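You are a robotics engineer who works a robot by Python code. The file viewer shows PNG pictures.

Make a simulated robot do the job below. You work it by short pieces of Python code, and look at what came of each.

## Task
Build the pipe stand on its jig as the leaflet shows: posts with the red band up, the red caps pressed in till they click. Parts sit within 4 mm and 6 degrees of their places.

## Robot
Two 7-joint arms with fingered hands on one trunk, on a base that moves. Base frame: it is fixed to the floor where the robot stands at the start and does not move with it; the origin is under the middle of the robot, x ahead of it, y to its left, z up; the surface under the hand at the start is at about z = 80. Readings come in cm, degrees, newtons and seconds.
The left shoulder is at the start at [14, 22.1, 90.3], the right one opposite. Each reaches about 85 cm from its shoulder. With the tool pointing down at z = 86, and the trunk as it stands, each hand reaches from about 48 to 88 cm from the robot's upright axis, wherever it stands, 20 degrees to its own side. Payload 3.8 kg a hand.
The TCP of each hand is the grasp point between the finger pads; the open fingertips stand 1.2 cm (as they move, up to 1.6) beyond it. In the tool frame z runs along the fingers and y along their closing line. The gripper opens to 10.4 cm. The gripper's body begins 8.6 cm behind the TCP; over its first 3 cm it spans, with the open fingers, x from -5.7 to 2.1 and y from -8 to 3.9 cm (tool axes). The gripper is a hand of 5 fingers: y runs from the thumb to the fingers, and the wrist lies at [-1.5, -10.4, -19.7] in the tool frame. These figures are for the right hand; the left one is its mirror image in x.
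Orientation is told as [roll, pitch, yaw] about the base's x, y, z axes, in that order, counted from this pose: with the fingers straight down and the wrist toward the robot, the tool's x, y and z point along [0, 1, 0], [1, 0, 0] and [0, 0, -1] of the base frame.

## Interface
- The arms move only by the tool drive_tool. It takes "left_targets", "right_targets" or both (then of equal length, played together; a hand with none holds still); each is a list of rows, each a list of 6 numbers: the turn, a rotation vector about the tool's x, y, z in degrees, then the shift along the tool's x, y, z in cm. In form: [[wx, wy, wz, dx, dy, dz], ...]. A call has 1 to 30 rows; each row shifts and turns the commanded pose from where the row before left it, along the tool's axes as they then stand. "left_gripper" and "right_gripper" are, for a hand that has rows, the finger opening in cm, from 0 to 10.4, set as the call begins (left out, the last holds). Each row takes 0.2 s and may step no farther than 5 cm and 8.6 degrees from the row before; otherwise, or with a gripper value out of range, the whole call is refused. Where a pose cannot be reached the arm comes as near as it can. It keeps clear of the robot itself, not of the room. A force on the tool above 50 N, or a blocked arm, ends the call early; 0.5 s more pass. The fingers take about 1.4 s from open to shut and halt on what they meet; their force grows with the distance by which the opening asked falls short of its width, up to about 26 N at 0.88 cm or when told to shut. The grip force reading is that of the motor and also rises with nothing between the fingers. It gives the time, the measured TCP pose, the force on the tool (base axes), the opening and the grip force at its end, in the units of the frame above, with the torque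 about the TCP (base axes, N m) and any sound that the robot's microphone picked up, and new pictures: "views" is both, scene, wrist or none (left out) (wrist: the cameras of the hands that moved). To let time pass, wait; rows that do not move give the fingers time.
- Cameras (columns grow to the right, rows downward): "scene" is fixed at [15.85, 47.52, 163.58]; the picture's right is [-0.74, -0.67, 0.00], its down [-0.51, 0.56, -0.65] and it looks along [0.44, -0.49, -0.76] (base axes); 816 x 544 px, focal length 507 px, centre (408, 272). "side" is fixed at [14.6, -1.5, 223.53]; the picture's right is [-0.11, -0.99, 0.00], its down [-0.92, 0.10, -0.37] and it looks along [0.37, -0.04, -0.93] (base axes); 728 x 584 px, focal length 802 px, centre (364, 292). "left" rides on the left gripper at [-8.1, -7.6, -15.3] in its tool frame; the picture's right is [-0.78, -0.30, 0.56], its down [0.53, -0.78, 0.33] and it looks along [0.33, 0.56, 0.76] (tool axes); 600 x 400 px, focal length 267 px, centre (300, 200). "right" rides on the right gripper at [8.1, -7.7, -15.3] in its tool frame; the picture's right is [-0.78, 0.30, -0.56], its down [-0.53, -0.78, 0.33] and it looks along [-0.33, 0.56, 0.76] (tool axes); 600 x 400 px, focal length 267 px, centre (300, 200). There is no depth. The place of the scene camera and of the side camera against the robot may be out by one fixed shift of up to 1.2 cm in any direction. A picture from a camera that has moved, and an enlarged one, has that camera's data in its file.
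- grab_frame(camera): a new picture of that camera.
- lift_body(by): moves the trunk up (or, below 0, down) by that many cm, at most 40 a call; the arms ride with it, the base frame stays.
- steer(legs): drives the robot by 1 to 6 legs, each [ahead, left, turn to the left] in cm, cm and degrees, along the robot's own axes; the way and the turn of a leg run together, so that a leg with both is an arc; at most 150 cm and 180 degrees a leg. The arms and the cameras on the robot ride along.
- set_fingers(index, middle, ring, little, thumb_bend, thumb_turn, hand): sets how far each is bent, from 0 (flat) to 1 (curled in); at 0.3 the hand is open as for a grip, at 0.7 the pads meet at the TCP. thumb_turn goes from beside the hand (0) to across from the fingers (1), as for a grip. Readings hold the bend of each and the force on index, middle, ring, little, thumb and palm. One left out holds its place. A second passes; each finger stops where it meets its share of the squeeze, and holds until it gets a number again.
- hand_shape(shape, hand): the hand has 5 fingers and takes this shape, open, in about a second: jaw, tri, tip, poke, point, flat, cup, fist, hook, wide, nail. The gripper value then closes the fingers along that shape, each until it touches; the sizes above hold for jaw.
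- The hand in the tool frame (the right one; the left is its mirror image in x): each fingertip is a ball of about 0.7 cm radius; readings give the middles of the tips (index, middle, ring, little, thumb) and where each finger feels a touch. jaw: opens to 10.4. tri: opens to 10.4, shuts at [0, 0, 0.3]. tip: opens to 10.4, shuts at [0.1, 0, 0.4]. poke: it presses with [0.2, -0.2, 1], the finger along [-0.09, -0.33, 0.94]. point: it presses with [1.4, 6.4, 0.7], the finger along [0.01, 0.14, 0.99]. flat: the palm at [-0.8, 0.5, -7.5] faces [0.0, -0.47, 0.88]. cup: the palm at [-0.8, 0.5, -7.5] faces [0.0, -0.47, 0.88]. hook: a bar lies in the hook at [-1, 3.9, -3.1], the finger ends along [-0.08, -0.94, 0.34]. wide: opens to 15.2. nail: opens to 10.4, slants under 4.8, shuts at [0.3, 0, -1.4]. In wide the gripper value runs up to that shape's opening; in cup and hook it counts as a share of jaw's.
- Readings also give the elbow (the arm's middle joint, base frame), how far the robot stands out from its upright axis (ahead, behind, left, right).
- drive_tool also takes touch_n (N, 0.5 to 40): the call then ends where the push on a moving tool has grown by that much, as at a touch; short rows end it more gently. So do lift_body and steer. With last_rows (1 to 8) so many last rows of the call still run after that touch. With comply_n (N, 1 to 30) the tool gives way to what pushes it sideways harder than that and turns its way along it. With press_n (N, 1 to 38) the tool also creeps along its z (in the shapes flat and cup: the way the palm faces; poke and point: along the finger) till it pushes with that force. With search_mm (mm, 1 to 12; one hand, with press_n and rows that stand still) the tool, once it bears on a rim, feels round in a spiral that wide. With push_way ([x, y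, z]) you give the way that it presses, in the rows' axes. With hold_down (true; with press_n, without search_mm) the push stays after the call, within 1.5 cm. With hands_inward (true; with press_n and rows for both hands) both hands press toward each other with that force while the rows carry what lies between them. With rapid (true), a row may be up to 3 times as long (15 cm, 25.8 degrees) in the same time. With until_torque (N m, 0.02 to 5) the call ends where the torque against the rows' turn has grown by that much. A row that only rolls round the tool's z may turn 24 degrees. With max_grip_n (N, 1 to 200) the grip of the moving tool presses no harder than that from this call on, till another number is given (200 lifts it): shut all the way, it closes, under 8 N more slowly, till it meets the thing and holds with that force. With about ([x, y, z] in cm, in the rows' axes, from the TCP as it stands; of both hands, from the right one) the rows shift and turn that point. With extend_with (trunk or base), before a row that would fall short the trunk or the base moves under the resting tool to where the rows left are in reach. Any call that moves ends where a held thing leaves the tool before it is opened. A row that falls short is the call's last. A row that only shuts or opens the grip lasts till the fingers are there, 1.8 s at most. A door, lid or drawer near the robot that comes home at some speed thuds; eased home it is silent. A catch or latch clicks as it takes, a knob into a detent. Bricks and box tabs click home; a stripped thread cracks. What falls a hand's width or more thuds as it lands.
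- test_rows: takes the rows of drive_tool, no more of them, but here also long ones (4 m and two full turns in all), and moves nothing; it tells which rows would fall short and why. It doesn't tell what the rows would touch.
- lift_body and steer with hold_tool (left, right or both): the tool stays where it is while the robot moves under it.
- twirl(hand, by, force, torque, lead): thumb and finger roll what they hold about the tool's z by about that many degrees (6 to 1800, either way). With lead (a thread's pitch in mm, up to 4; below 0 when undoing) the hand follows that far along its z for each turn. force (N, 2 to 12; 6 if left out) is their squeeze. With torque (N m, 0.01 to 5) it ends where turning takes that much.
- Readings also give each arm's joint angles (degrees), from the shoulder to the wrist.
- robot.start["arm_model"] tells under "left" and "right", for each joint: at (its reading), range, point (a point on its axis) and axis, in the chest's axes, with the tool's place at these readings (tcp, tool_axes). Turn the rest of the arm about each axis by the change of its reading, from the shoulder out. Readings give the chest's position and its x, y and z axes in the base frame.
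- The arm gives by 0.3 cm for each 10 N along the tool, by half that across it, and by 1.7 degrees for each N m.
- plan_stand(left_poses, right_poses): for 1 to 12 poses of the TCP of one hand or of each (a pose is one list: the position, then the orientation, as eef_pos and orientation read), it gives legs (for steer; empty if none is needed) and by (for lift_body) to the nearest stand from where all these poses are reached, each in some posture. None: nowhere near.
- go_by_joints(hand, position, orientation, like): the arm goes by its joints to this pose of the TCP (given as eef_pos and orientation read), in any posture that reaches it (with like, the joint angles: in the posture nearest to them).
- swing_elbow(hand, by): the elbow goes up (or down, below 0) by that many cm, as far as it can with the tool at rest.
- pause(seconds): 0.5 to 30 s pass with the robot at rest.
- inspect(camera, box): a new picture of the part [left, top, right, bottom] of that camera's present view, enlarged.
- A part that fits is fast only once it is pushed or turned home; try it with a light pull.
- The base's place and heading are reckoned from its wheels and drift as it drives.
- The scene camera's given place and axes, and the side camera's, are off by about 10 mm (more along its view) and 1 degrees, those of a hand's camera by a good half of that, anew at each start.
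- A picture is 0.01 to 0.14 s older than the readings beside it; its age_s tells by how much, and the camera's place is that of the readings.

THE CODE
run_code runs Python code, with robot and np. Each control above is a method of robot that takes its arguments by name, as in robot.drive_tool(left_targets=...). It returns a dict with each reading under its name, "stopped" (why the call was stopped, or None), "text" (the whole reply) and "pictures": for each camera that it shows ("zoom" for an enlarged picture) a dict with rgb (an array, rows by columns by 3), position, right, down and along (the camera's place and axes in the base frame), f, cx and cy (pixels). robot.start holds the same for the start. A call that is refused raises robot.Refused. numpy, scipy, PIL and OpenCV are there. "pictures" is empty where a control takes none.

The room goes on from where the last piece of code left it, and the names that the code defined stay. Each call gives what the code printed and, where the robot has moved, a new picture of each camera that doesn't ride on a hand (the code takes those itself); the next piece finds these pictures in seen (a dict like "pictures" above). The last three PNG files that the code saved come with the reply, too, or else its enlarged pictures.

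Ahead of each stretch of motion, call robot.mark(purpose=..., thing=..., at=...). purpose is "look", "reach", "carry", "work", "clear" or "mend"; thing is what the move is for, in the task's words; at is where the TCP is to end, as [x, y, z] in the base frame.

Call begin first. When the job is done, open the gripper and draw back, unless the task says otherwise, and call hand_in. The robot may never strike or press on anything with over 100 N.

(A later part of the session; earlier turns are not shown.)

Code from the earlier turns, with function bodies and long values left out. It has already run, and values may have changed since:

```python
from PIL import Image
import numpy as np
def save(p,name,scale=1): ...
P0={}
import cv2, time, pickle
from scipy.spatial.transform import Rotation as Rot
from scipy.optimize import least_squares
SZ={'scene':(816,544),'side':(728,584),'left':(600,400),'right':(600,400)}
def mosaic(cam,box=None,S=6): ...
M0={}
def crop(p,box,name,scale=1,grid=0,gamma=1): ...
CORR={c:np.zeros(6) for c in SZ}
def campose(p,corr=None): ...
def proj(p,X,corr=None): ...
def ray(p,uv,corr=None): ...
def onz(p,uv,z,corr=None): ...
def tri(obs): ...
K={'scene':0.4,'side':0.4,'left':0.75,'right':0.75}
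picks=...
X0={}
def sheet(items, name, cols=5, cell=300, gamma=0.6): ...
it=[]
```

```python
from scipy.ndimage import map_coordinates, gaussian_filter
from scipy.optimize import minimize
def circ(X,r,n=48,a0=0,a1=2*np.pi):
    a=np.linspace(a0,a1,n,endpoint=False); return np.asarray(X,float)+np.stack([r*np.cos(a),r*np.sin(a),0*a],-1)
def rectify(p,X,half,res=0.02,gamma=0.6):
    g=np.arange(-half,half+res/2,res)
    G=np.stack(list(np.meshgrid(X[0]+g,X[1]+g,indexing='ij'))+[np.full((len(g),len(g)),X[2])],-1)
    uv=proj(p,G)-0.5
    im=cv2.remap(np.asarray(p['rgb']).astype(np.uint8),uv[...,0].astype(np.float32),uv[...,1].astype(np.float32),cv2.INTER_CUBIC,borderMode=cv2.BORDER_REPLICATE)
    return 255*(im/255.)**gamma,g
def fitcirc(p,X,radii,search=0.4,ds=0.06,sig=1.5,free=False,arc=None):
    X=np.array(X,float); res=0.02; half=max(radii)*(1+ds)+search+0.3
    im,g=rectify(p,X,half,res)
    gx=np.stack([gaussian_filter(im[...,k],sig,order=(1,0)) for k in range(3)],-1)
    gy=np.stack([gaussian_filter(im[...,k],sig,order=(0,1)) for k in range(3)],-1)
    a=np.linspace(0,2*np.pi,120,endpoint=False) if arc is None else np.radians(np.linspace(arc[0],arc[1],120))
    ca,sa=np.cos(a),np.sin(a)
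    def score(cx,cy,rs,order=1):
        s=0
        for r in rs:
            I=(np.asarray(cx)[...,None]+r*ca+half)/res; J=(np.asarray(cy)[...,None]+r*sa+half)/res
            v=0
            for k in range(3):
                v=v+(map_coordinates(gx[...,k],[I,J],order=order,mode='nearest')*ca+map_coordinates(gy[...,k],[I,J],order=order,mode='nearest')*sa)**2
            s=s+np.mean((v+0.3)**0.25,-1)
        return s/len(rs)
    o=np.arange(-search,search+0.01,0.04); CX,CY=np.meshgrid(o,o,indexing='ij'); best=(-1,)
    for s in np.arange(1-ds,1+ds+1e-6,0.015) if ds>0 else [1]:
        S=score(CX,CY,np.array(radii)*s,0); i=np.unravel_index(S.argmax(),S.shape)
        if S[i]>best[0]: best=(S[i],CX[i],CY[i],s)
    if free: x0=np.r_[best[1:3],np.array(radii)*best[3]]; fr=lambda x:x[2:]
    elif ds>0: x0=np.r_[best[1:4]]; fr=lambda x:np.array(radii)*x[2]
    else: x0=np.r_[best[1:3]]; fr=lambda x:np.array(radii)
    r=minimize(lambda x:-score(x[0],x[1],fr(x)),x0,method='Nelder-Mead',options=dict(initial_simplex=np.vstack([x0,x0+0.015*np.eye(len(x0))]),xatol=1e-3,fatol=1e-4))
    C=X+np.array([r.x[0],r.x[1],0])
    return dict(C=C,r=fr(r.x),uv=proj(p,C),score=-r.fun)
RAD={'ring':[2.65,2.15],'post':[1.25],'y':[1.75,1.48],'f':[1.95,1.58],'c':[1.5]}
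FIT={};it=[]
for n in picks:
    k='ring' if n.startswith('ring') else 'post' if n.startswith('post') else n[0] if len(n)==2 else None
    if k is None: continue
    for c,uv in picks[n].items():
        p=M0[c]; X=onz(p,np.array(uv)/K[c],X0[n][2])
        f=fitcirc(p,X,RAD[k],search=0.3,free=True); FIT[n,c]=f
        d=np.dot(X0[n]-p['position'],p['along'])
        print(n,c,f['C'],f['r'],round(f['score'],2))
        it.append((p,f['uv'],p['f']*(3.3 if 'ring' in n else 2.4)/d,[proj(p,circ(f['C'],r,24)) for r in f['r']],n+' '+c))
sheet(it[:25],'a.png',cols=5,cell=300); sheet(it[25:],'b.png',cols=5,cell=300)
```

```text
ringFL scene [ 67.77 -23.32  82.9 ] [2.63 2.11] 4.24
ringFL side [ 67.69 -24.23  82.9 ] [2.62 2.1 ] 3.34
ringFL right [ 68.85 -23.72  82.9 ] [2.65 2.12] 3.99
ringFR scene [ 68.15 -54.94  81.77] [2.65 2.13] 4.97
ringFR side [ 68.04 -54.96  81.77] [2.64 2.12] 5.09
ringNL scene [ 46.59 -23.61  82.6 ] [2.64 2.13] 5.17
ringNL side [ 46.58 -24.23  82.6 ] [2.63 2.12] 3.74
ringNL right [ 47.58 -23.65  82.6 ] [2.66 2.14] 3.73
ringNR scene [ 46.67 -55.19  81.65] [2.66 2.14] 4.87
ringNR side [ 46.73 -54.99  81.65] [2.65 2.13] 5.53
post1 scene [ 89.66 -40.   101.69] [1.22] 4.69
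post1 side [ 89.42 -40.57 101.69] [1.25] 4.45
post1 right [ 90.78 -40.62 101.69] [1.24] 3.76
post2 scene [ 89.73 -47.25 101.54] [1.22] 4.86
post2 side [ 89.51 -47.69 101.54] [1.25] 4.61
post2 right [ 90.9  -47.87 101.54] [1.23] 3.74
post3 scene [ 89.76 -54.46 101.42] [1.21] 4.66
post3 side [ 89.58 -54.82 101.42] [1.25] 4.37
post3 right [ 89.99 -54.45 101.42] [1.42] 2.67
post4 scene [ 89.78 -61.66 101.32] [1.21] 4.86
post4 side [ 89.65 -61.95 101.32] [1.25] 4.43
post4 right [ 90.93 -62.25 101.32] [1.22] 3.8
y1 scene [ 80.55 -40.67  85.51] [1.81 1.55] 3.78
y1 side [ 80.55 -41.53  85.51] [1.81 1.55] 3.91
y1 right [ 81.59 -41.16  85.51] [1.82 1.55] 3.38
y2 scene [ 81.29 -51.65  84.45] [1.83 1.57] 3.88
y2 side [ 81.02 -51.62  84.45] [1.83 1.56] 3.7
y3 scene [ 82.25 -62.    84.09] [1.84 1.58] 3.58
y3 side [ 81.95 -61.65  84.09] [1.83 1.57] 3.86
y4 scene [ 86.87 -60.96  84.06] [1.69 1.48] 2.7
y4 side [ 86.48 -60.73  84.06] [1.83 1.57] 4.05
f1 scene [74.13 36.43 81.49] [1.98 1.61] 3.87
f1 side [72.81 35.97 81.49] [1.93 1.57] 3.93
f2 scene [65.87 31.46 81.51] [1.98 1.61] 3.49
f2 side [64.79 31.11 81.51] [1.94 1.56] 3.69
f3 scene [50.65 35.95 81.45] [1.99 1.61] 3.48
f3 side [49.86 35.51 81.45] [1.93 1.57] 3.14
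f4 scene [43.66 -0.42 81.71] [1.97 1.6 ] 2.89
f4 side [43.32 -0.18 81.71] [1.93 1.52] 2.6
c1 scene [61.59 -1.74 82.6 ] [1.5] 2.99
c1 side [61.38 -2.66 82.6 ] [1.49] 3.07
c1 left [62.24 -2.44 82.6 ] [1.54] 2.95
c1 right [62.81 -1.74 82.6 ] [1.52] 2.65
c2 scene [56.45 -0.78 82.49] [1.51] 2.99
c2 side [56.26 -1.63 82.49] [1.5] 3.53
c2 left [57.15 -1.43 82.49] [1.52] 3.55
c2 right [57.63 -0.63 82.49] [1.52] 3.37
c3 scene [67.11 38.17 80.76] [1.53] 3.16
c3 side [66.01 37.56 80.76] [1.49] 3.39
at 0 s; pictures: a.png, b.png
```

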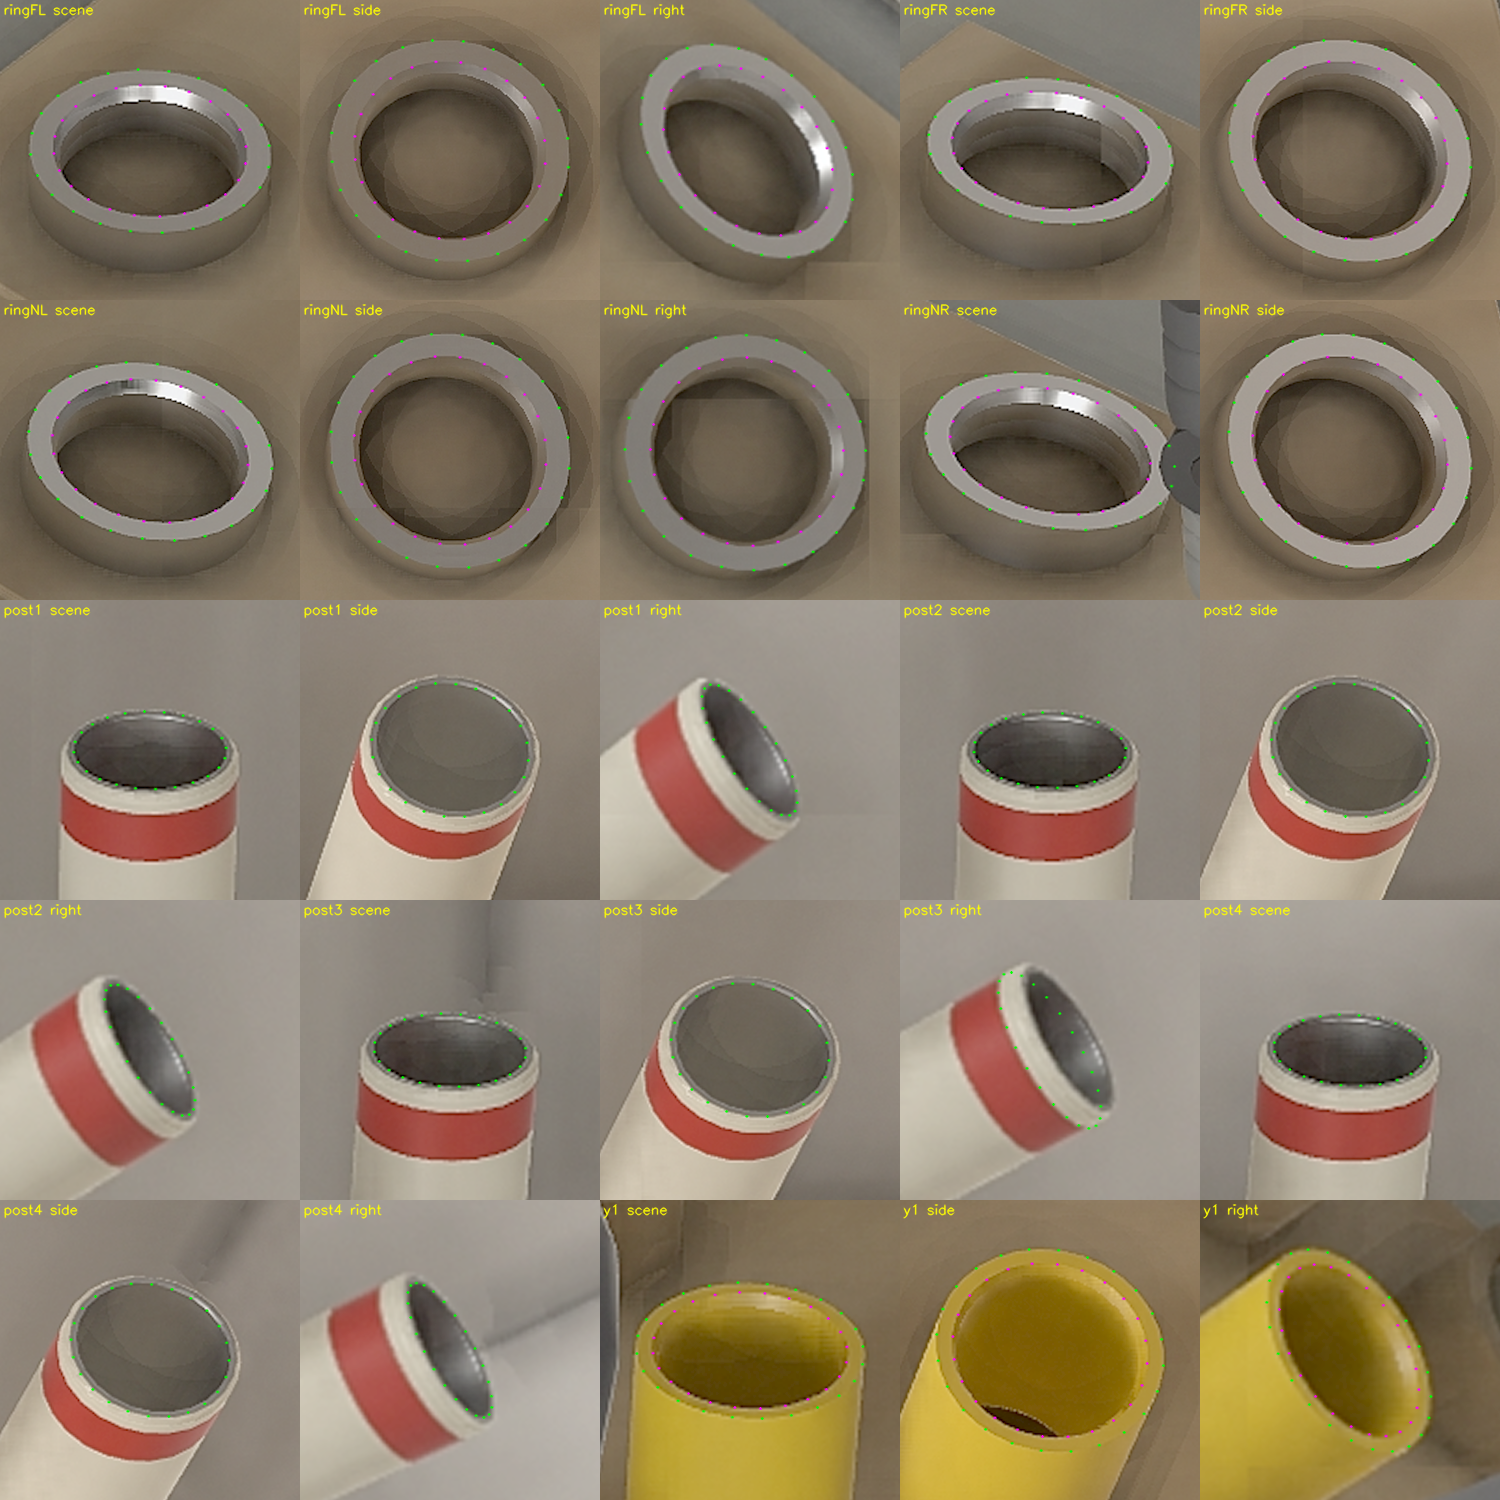

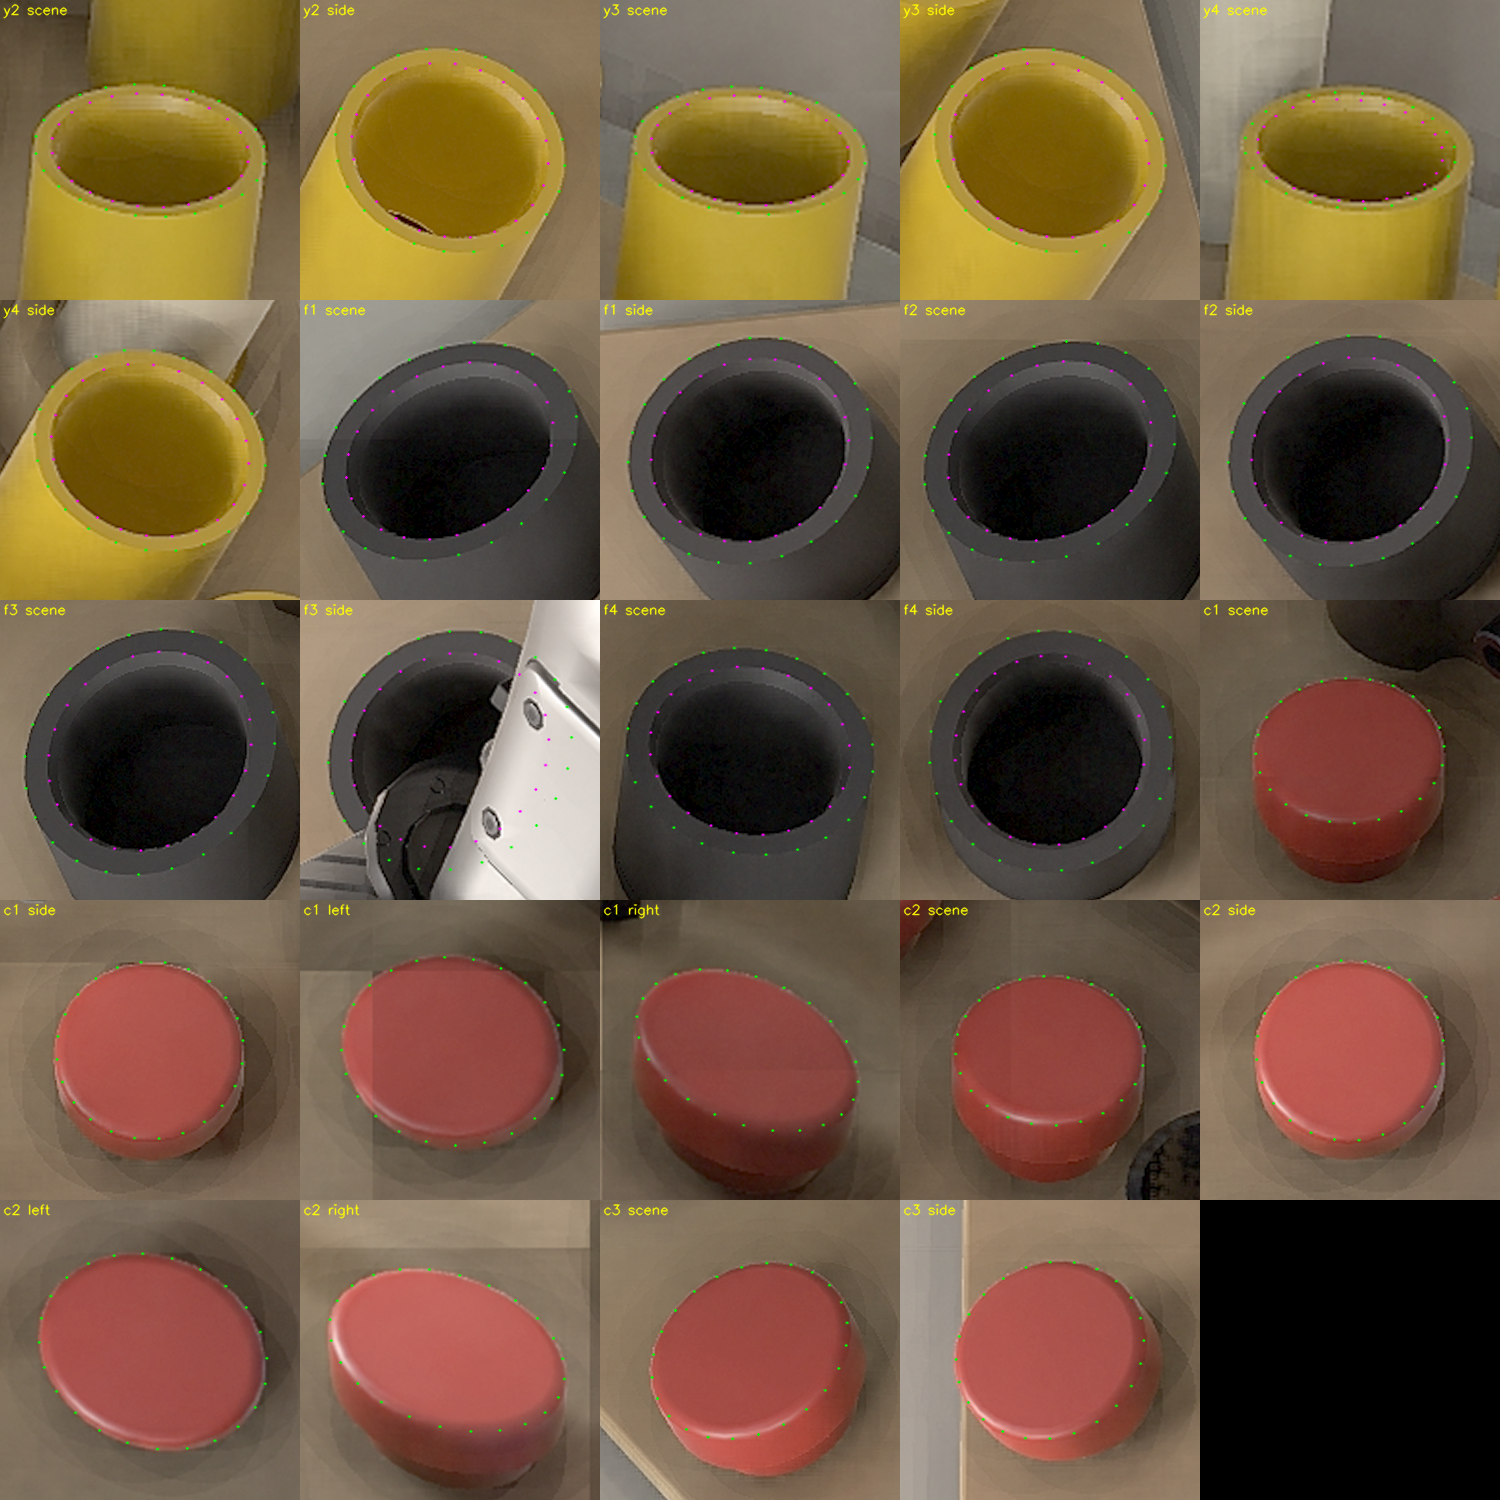

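```python
FIT.pop(('post3','right')); FIT.pop(('y4','scene')); FIT.pop(('f3','side'))
# leaflet: rectify each view by its own homography and match patches
def leafplane():
    o=X0['leafTL']; e1=X0['leafTR']-o; e2=X0['leafBL']-o
    return o,e1/np.linalg.norm(e1),e2/np.linalg.norm(e2)
def leafrect(p,plane,res=0.03):
    o,e1,e2=plane
    a=np.arange(0,43,res); b=np.arange(0,31,res); A,B=np.meshgrid(a,b)
    G=o+A[...,None]*e1+B[...,None]*e2; uv=proj(p,G)-0.5
    im=cv2.remap(cv2.cvtColor(p['rgb'],cv2.COLOR_RGB2GRAY),uv[...,0].astype(np.float32),uv[...,1].astype(np.float32),cv2.INTER_CUBIC)
    return im
pl=leafplane(); LR={c:leafrect(M0[c],pl) for c in M0}
ref=LR['side']; pts=cv2.goodFeaturesToTrack(cv2.GaussianBlur(ref,(0,0),2),60,0.05,110,blockSize=15)[:,0].astype(int)
OBS=[]  # (pic, name, uv, sigma_px)
def bp(im): 
    im=im.astype(np.float32); return cv2.GaussianBlur(im,(0,0),1.5)-cv2.GaussianBlur(im,(0,0),12)
def match(refim,im,x,y,h=40,s=70):
    if min(x,y)<h or x+h>=refim.shape[1] or y+h>=refim.shape[0]: return None
    T=refim[y-h:y+h+1,x-h:x+h+1]; x0,y0=max(0,x-h-s),max(0,y-h-s)
    Rr=cv2.matchTemplate(im[y0:y+h+s+1,x0:x+h+s+1],T,cv2.TM_CCOEFF_NORMED); _,m,_,(i,j)=cv2.minMaxLoc(Rr)
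    if m<0.85 or i in(0,Rr.shape[1]-1) or j in (0,Rr.shape[0]-1): return None
    di=0.5*(Rr[j,i-1]-Rr[j,i+1])/(Rr[j,i-1]-2*Rr[j,i]+Rr[j,i+1]); dj=0.5*(Rr[j-1,i]-Rr[j+1,i])/(Rr[j-1,i]-2*Rr[j,i]+Rr[j+1,i])
    return x0+i+di+h,y0+j+dj+h
lp=lambda pl,x,y:pl[0]+x*0.03*pl[1]+y*0.03*pl[2]
B={c:bp(LR[c]) for c in LR}; cnt={c:0 for c in LR}
for i,(x,y) in enumerate(pts):
    ms={c:match(B['side'],B[c],x,y) for c in ['scene','left','right']}; ms={c:m for c,m in ms.items() if m}
    if not ms: continue
    ms['side']=(x,y); X0['L%d'%i]=lp(pl,x,y)
    for c,m in ms.items(): OBS.append((M0[c],'L%d'%i,proj(M0[c],lp(pl,*m)),0.7)); cnt[c]+=1
print(cnt)
for (n,c),f in FIT.items(): OBS.append((M0[c],n,f['uv'],1.5 if n[0] in 'cp' else 0.8))
PRI={'scene':(1.0,1.2),'side':(1.0,1.2),'left':(0.5,0.45),'right':(0.5,0.45)}
SAME=[['ringFL','ringFR','ringNL','ringNR'],['post1','post2','post3','post4'],['y1','y2','y3','y4'],['f1','f2','f3','f4'],['c1','c2','c3']]
EXTRA=[]
def BA(verbose=True):
    names=sorted({o[1] for o in OBS}); idx={n:i for i,n in enumerate(names)}; cams=list(SZ)
    grp={}
    for o in OBS: grp.setdefault(id(o[0]),[]).append(o)
    grp=[(g[0][0],np.array([idx[o[1]] for o in g]),np.array([o[2] for o in g]),np.array([o[3] for o in g])) for g in grp.values()]
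    hp=[i for i,g in enumerate(grp) if g[0]['cam'] in('left','right')]; nh=len(hp)
    def unpack(x): return {c:x[6*i:6*i+6] for i,c in enumerate(cams)},x[24:24+6*nh].reshape(-1,6),x[24+6*nh:].reshape(-1,3)
    def res(x):
        C,D,X=unpack(x); r=[]
        for gi,(p,ii,uv,s) in enumerate(grp):
            c=C[p['cam']]+(D[hp.index(gi)] if gi in hp else 0)
            r.append(((proj(p,X[ii],c)-uv)/s[:,None]).ravel())
        for c in cams: r+= [C[c][:3]/np.radians(PRI[c][0]),C[c][3:]/PRI[c][1]]
        r+=[D[:,:3].ravel()/np.radians(0.08),D[:,3:].ravel()/0.04]
        for g in SAME:
            z=np.array([X[idx[n],2] for n in g if n in idx]); r.append((z-z.mean())/0.02)
        r.append(((X-np.array([X0[n] for n in names]))/20).ravel())
        for e in EXTRA: r.append(np.atleast_1d(e(C,{n:X[idx[n]] for n in names})).ravel())
        return np.concatenate(r)
    x0=np.r_[np.concatenate([CORR[c] for c in cams]),np.zeros(6*nh),np.concatenate([X0[n] for n in names])]
    s=least_squares(res,x0,x_scale='jac'); s=least_squares(res,s.x,x_scale='jac',loss='soft_l1',f_scale=2)
    C,D,X=unpack(s.x); cov=np.linalg.inv(s.jac.T@s.jac); sd=np.sqrt(np.diag(cov)); Cs,_,Xs=unpack(sd)
    for c in cams: CORR[c]=C[c].copy()
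    for n in names: X0[n]=X[idx[n]].copy()
    if verbose:
        for c in cams: print(c,np.degrees(C[c][:3]),C[c][3:],'sd',np.degrees(Cs[c][:3]),Cs[c][3:])
        for gi,(p,ii,uv,sg) in enumerate(grp):
            e=np.linalg.norm(proj(p,X[ii],C[p['cam']]+(D[hp.index(gi)] if gi in hp else 0))-uv,axis=1); print(p['cam'],len(ii),'rms px',np.sqrt(np.mean(e**2)).round(2),'max',e.max().round(1),names[ii[e.argmax()]],(np.degrees(D[hp.index(gi)][:3]),D[hp.index(gi)][3:]) if gi in hp else '')
        for n in names:
            if n[0]!='L': print(n,X0[n],Xs[idx[n]])
    return s
s=BA()
```

```text
{'side': 55, 'scene': 31, 'left': 44, 'right': 29}
scene [ 0.57 -0.01  0.01] [-0.36  0.16  1.23] sd [0.13 0.22 0.25] [0.47 0.4  0.65]
side [ 0.31 -0.06  0.21] [-0.3  -0.36 -0.45] sd [0.19 0.15 0.29] [0.39 0.49 0.96]
left [ 0.59 -0.35  0.08] [-0.15  0.25 -0.09] sd [0.29 0.18 0.27] [0.32 0.33 0.33]
right [ 0.04  0.18 -0.41] [0.16 0.11 0.14] sd [0.25 0.21 0.26] [0.32 0.34 0.32]
left 46 rms px 28.22 max 102.8 L48 (array([ 0.01, -0.01,  0.  ]), array([-0.,  0., -0.]))
right 37 rms px 12.95 max 45.2 L50 (array([ 0.  ,  0.  , -0.01]), array([0., 0., 0.]))
side 73 rms px 9.8 max 52.2 L37 
scene 49 rms px 7.24 max 38.5 L55 
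c1 [62.52 -2.23 82.79] [0.4  0.34 0.53]
c2 [57.36 -1.18 82.78] [0.37 0.33 0.53]
c3 [66.73 37.62 82.78] [0.48 0.53 0.53]
f1 [73.39 35.97 83.74] [0.51 0.53 0.53]
f2 [65.42 31.17 83.74] [0.46 0.48 0.53]
f3 [50.63 35.54 83.74] [0.41 0.5  0.53]
f4 [44.05  0.24 83.74] [0.34 0.32 0.53]
post1 [ 90.67 -40.56 101.84] [0.6  0.53 0.44]
post2 [ 90.63 -47.66 101.84] [0.61 0.57 0.44]
post3 [ 90.6  -54.76 101.84] [0.63 0.62 0.44]
post4 [ 90.57 -61.86 101.84] [0.65 0.67 0.44]
ringFL [ 68.93 -24.01  82.88] [0.44 0.39 0.54]
ringFR [ 68.75 -54.46  82.88] [0.5  0.58 0.54]
ringNL [ 47.6  -23.93  82.88] [0.35 0.36 0.54]
ringNR [ 47.43 -54.35  82.88] [0.43 0.56 0.54]
y1 [ 81.78 -41.44  85.58] [0.55 0.51 0.53]
y2 [ 81.71 -51.21  85.58] [0.57 0.58 0.53]
y3 [ 82.43 -61.04  85.58] [0.6  0.65 0.53]
y4 [ 86.94 -60.15  85.58] [0.63 0.65 0.53]
at 0 s; pictures: none, as the robot has not moved
```

```python
def resid(o): return np.linalg.norm(proj(o[0],X0[o[1]])-o[2])
good=[n for n in X0 if n[0]=='L' and n[1].isdigit() and max(resid(o) for o in OBS if o[1]==n)<2 and sum(o[1]==n for o in OBS)>2]
G=np.array([X0[n] for n in good]); print(len(G))
c_=G.mean(0); nrm=np.linalg.svd(G-c_)[2][2]; print(nrm,np.std((G-c_)@nrm))
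o,e1,e2=pl; o=o-nrm*((o-c_)@nrm); e1=e1-nrm*(e1@nrm); e1/=np.linalg.norm(e1); e2=e2-nrm*(e2@nrm)-e1*(e2@e1); e2/=np.linalg.norm(e2)
pl=(o,e1,e2); LR={c:leafrect(M0[c],pl) for c in M0}; B={c:bp(LR[c]) for c in LR}
OBS=[o for o in OBS if o[1][0]!='L']
pts=cv2.goodFeaturesToTrack(cv2.GaussianBlur(LR['side'],(0,0),2),45,0.08,110,blockSize=31)[:,0].astype(int)
for i,(x,y) in enumerate(pts):
    ms={c:match(B['side'],B[c],x,y,h=35,s=8) for c in ['scene','left','right']}; ms={c:m for c,m in ms.items() if m}
    if not ms: continue
    ms['side']=(x,y); X0['L%d'%i]=lp(pl,x,y)
    for c,m in ms.items(): OBS.append((M0[c],'L%d'%i,proj(M0[c],lp(pl,*m)),0.7))
s=BA()
```

```text
26
[-0.86  0.01  0.5 ] 0.04063014725697057
scene [ 0.64 -0.07 -0.05] [-0.02  0.5   1.18] sd [0.12 0.22 0.25] [0.47 0.4  0.66]
side [ 0.32 -0.11  0.12] [-0.09 -0.07 -0.51] sd [0.19 0.15 0.29] [0.39 0.5  0.97]
left [-0.24 -0.12  0.23] [-0.2  -0.2  -0.26] sd [0.29 0.19 0.27] [0.32 0.33 0.34]
right [-0.16  0.51 -0.45] [-0.22  0.12  0.14] sd [0.24 0.2  0.26] [0.32 0.34 0.32]
scene 44 rms px 0.23 max 0.8 post1 
side 60 rms px 0.23 max 1.4 c1 
right 28 rms px 0.25 max 0.7 post2 (array([-0.  ,  0.01, -0.01]), array([-0.,  0.,  0.]))
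left 26 rms px 0.39 max 1.8 c1 (array([-0.01, -0.  ,  0.01]), array([-0., -0., -0.]))
c1 [62.3  -2.31 82.61] [0.4  0.34 0.54]
c2 [57.12 -1.28 82.61] [0.37 0.33 0.54]
c3 [66.41 37.61 82.61] [0.48 0.54 0.54]
f1 [73.09 35.97 83.55] [0.51 0.53 0.54]
f2 [65.12 31.16 83.55] [0.46 0.49 0.54]
f3 [50.3  35.51 83.55] [0.41 0.5  0.54]
f4 [43.78  0.16 83.55] [0.34 0.32 0.54]
post1 [ 90.44 -40.56 101.79] [0.61 0.53 0.44]
post2 [ 90.41 -47.67 101.79] [0.62 0.57 0.44]
post3 [ 90.39 -54.77 101.79] [0.64 0.62 0.44]
post4 [ 90.37 -61.87 101.79] [0.65 0.67 0.44]
ringFL [ 68.7  -24.06  82.77] [0.44 0.39 0.55]
ringFR [ 68.56 -54.53  82.77] [0.51 0.58 0.55]
ringNL [ 47.36 -23.97  82.77] [0.35 0.36 0.55]
ringNR [ 47.23 -54.44  82.77] [0.43 0.56 0.55]
y1 [ 81.57 -41.47  85.5 ] [0.55 0.51 0.54]
y2 [ 81.51 -51.23  85.5 ] [0.57 0.58 0.54]
y3 [ 82.25 -61.07  85.5 ] [0.61 0.65 0.54]
y4 [ 86.75 -60.17  85.5 ] [0.63 0.66 0.54]
at 0 s; pictures: none, as the robot has not moved
```

```python
for c in P0: P0[c]['cam']=c
print('floor line right wall',onz(P0['side'],[(607,505),(622,583)],0),onz(P0['scene'],[(786,492),(815,508)],0))
print('floor line back wall',onz(P0['side'],[(0,343),(90,334)],0),onz(P0['scene'],[(140,543),(218,474)],0))
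# wall corner: intersect the vertical planes of the two cameras
def azint(o1,o2):
    (t1,d1),(t2,d2)=ray(*o1),ray(*o2); s=np.linalg.solve(np.array([d1[:2],-d2[:2]]).T,(t2-t1)[:2]); return t1+s[0]*d1,t2+s[1]*d2
print('corner',azint((P0['scene'],(466,20)),(M0['side'],(1415/0.4,20/0.4))))
for z in [120,125,130,135,140,145]:
    print('shelf',z,onz(P0['side'],[(0,98),(727,37)],z).ravel(),onz(P0['scene'],[(0,35),(112,0)],z).ravel())
for n in picks:
    if n not in [o[1] for o in OBS]:
        X,e=tri([(M0[c],np.array(uv)/K[c]) for c,uv in picks[n].items()]); X0[n]=X; print(n,X,np.array(e))
print(robot.plan_stand(right_poses=[[86.75,-60.2,84,0,0,-20]])['text'])
print(robot.plan_stand(left_poses=[[68.5,-54.5,84,0,0,-50],[73,36,83,0,0,0]])['text'])
print(robot.test_rows(left_targets=[[0,0,0,28,13,23]])['text'])
print(robot.test_rows(left_targets=[[0,0,0,0,25,0]])['text'])
```

```text
floor line right wall [[ 35.35 -69.5    0.  ]
 [ 15.34 -69.01   0.  ]] [[-35.16 -70.06   0.  ]
 [-43.1  -70.93   0.  ]]
floor line back wall [[100.2   97.55   0.  ]
 [100.14  71.27   0.  ]] [[99.71 70.9   0.  ]
 [99.79 44.34  0.  ]]
corner (array([100.46, -69.8 , 104.11]), array([100.46, -69.8 ,  94.14]))
shelf 120 [ 94.79  47.01 120.    93.83 -68.25 120.  ] [139.12  26.82 120.   139.45   4.39 120.  ]
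shelf 125 [ 90.93  44.68 125.    90.02 -65.03 125.  ] [124.6   29.23 125.   124.89   9.45 125.  ]
shelf 130 [ 87.07  42.35 130.    86.2  -61.82 130.  ] [110.08  31.64 130.   110.34  14.51 130.  ]
shelf 135 [ 83.21  40.03 135.    82.39 -58.61 135.  ] [ 95.56  34.05 135.    95.78  19.57 135.  ]
shelf 140 [ 79.35  37.7  140.    78.58 -55.4  140.  ] [ 81.05  36.46 140.    81.22  24.62 140.  ]
shelf 145 [ 75.49  35.37 145.    74.76 -52.18 145.  ] [ 66.53  38.87 145.    66.67  29.68 145.  ]
leafTL [ 94.38   8.18 106.34] [0.06 0.02 0.05]
leafTR [ 93.71 -34.44 106.32] [0.08 0.05 0.07]
leafBL [79.29  8.27 79.86] [0.09 0.08 0.04]
leafBR [ 78.56 -34.21  80.13] [0.13 0.06 0.14]
jigFL [ 73.66 -19.55  81.32] [0.1  0.02 0.04 0.08]
jigNL [ 42.34 -19.3   81.64] [0.23 0.11 0.11]
matFR [ 76.44 -10.08  80.4 ] [0.07 0.03 0.05]
matFL [76.79 39.57 80.09] [0.04 0.04]
tabFL [99.8  44.63 79.34] [0.06 0.06]
tabNR [ 38.6  -67.92  80.01] [0.07 0.04 0.1 ]
trayFL [98.   42.11 83.61] [0.19 0.19]
trayFR [97.8  16.05 83.55] [0.02 0.15 0.14]
trayNR [84.48 16.11 83.52] [0.06 0.06]
trayNL [84.39 41.92 84.08] [0.13 0.13]
legs: [[15.0, -30.0, 0.0]]
by: 0.0
legs: [[7.5, -15.0, 0.0], [0.0, 0.0, -30.0]]
by: 0.0
every row is in reach
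left fingertips at the last pose, as now bent (base frame): [[79.0, 35.2, 83.8], [79.1, 36.9, 83.7], [79.2, 38.6, 84.1], [78.9, 40.1, 86.0], [67.3, 35.8, 83.9]]
left hand would fall short: row 1 (row 1: the arm is stretched; short by 12.1 cm and 0.0 degrees; no clear posture reaches the last pose from here; it does with the base 20.0 cm ahead and 0.0 to the left; with extend_with the robot looks for a place from which the rows are in reach)
left fingertips at the last pose, as now bent (base frame): [[91.0, 7.3, 106.8], [91.1, 9.0, 106.7], [91.2, 10.7, 107.1], [90.9, 12.2, 109.0], [79.3, 7.8, 106.9]]
at 0 s; pictures: scene, side
```

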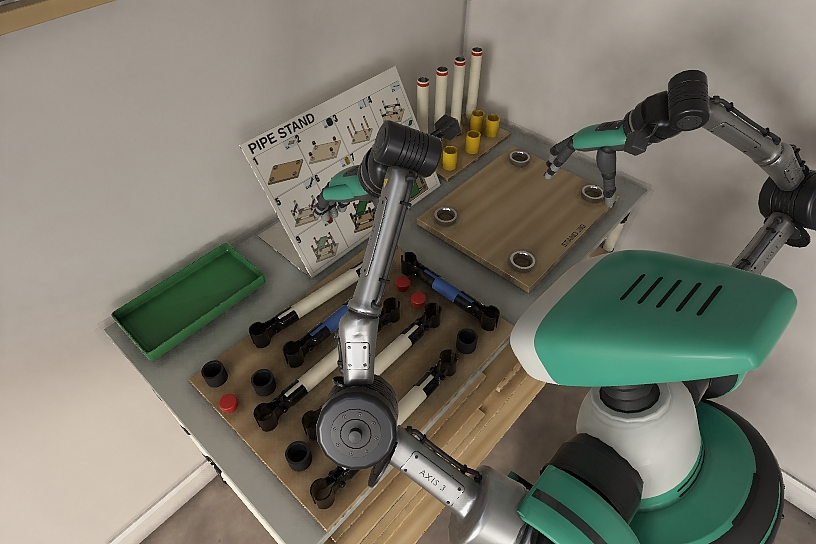

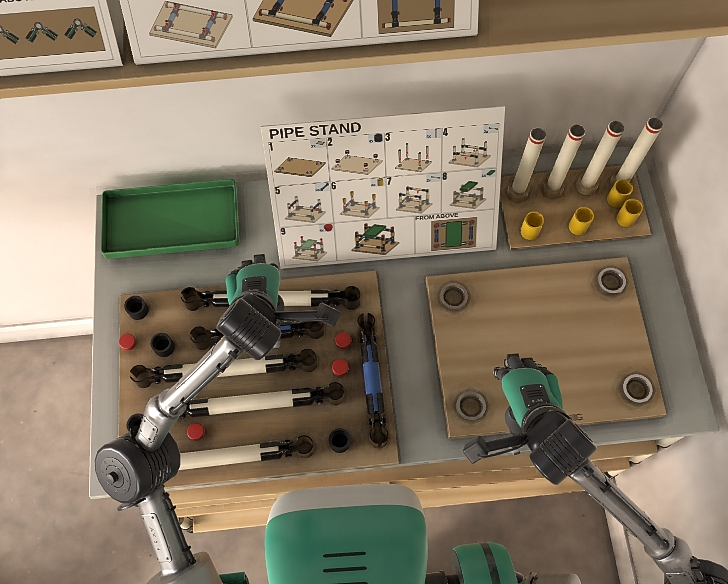

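```python
st=robot.start
def tr(x,y,z):
    p=np.array(st['left_eef_pos']); d=np.array([x,y,z])-p
    return robot.test_rows(left_targets=[[0,0,0,float(d[1]),float(d[0]),float(-d[2])]])['text'].split('\n')[0]
t0=time.time()
for z in [86,100,115]:
    for x in [76,80,84,88]:
        print(z,x,tr(x,20.6,z)[-260:])
print(time.time()-t0)
```

```text
86 76 every row is in reach
86 80 every row is in reach
86 84 every row is in reach
86 88 lear posture reaches the last pose from here; it does with the base 10.0 cm ahead and 0.0 to the left; it does with the tool turned by [0.0, -30.0, 0.0] degrees about the base axes; with extend_with the robot looks for a place from which the rows are in reach)
100 76 every row is in reach
100 80 left hand would fall short: row 1 (row 1: the arm is stretched; short by 0.8 cm and 0.0 degrees; the last pose is in reach with the trunk moved by 5.0 cm; with extend_with the robot looks for a place from which the rows are in reach)
100 84 lear posture reaches the last pose from here; it does with the base 10.0 cm ahead and 0.0 to the left; it does with the tool turned by [0.0, -30.0, 0.0] degrees about the base axes; with extend_with the robot looks for a place from which the rows are in reach)
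100 88 ort: row 1 (row 1: the arm is stretched; short by 11.6 cm and 0.0 degrees; no clear posture reaches the last pose from here; it does with the base 20.0 cm ahead and 0.0 to the left; with extend_with the robot looks for a place from which the rows are in reach)
115 76 t pose from here; it does with the base 10.0 cm ahead and 0.0 to the left and the trunk moved by 15.0; it does with the tool turned by [0.0, -30.0, 0.0] degrees about the base axes; with extend_with the robot looks for a place from which the rows are in reach)
115 80 s stretched; short by 11.2 cm and 0.0 degrees; no clear posture reaches the last pose from here; it does with the base 10.0 cm ahead and 0.0 to the left and the trunk moved by 30.0; with extend_with the robot looks for a place from which the rows are in reach)
115 84 s stretched; short by 14.8 cm and 0.0 degrees; no clear posture reaches the last pose from here; it does with the base 20.0 cm ahead and 0.0 to the left and the trunk moved by 15.0; with extend_with the robot looks for a place from which the rows are in reach)
115 88 s stretched; short by 18.5 cm and 0.0 degrees; no clear posture reaches the last pose from here; it does with the base 20.0 cm ahead and 0.0 to the left and the trunk moved by 15.0; with extend_with the robot looks for a place from which the rows are in reach)
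3.046574592590332
at 0 s; pictures: scene, side
```

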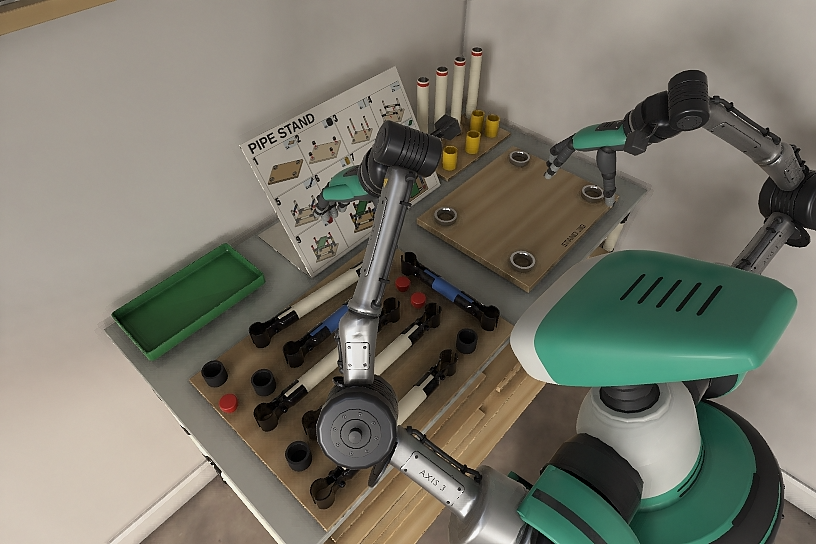

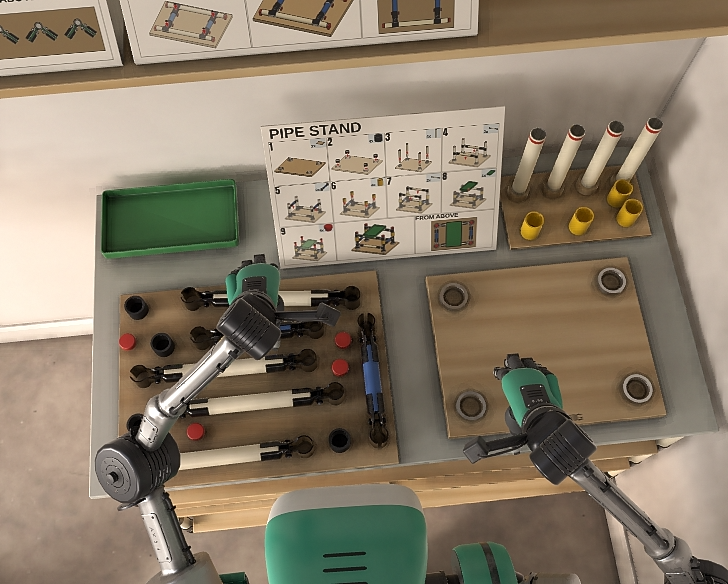

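```python
import re
for z in [80,86,95,100,105,110,115,120,130,140,150]:
    lo,hi=55,90; last=''
    while hi-lo>0.3:
        m=(lo+hi)/2; t=tr(m,20.6,z)
        if 'every row' in t or 'is in reach with the trunk' in t or ('posture' in t and 'no clear' not in t): lo=m; last=t
        else: hi=m
    g=re.search(r'trunk moved by ([-\d.]+)',last)
    print(z,round(lo,1),'wrist',round(lo-13.7,1),z+24.1,g.group(1) if g else last[:80])
```

```text
80 86.2 wrist 72.5 104.1 every row is in reach
86 84.8 wrist 71.1 110.1 every row is in reach
95 82.1 wrist 68.4 119.1 every row is in reach
100 79.9 wrist 66.2 124.1 5.0
105 78.0 wrist 64.3 129.1 10.0
110 76.3 wrist 62.6 134.1 15.0
115 74.7 wrist 61.0 139.1 20.0
120 73.9 wrist 60.2 144.1 40.0
130 72.2 wrist 58.5 154.1 40.0
140 68.9 wrist 55.2 164.1 40.0
150 63.8 wrist 50.0 174.1 40.0
at 0 s; pictures: scene, side
```

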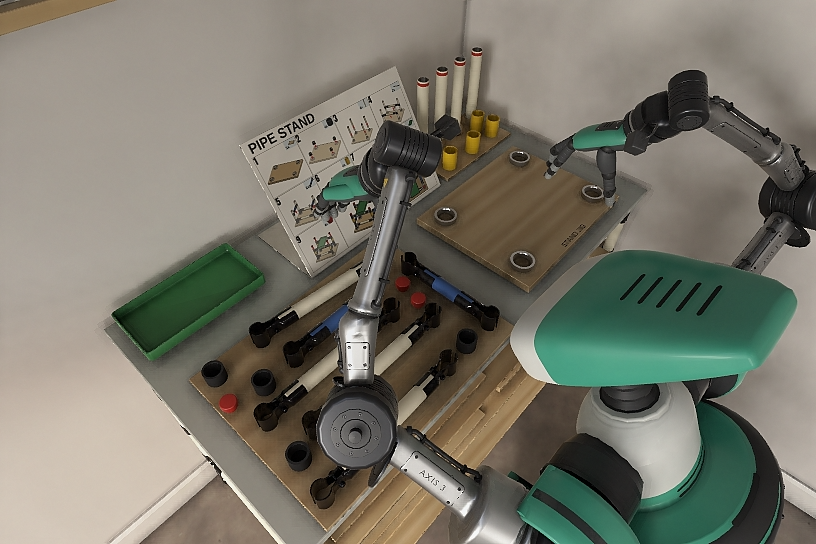

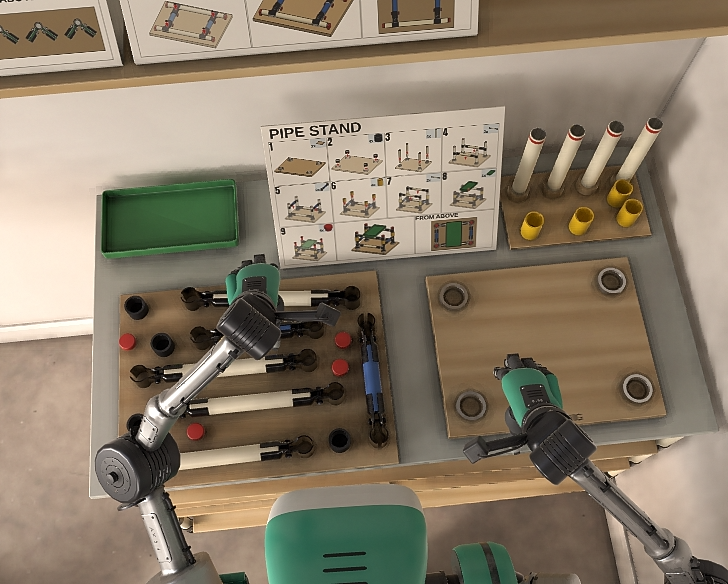

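```python
def ortho(p,xr,yr,z,name,res=0.04,gamma=0.55,marks=[],step=5):
    xs=np.arange(xr[1],xr[0],-res); ys=np.arange(yr[1],yr[0],-res)
    XX,YY=np.meshgrid(xs,ys,indexing='ij'); uv=proj(p,np.stack([XX,YY,np.full(XX.shape,z)],-1))-0.5
    im=cv2.remap(np.asarray(p['rgb']).astype(np.uint8),uv[...,0].astype(np.float32),uv[...,1].astype(np.float32),cv2.INTER_CUBIC)
    im=(255*(im/255.)**gamma).astype(np.uint8)
    for x in np.arange(np.ceil(xr[0]/step)*step,xr[1],step):
        i=int((xr[1]-x)/res); cv2.line(im,(0,i),(10,i),(255,255,0),1); cv2.putText(im,'%g'%x,(12,i+4),0,0.45,(255,255,0),1)
    for y in np.arange(np.ceil(yr[0]/step)*step,yr[1],step):
        j=int((yr[1]-y)/res); cv2.line(im,(j,0),(j,10),(255,255,0),1); cv2.putText(im,'%g'%y,(j-10,24),0,0.45,(255,255,0),1)
    for L in marks:
        for q in np.atleast_2d(L): cv2.circle(im,(int(round((yr[1]-q[1])/res*16)),int(round((xr[1]-q[0])/res*16))),16,(0,255,0),-1,cv2.LINE_AA,4)
    if name: Image.fromarray(im).save(name)
    return im
ortho(M0['side'],[38,78],[-12,42],84.0,'a.png')
ortho(M0['scene'],[38,78],[-12,42],84.0,'b.png')
z=robot.inspect(camera='scene',box=[400,290,816,544])['pictures']['zoom']; z['cam']='scene'; Zb=z
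crop(z,[0,0,816,544],'c.png',1.5,gamma=0.6)
```

```text
at 0 s; pictures: a.png, b.png, c.png
```

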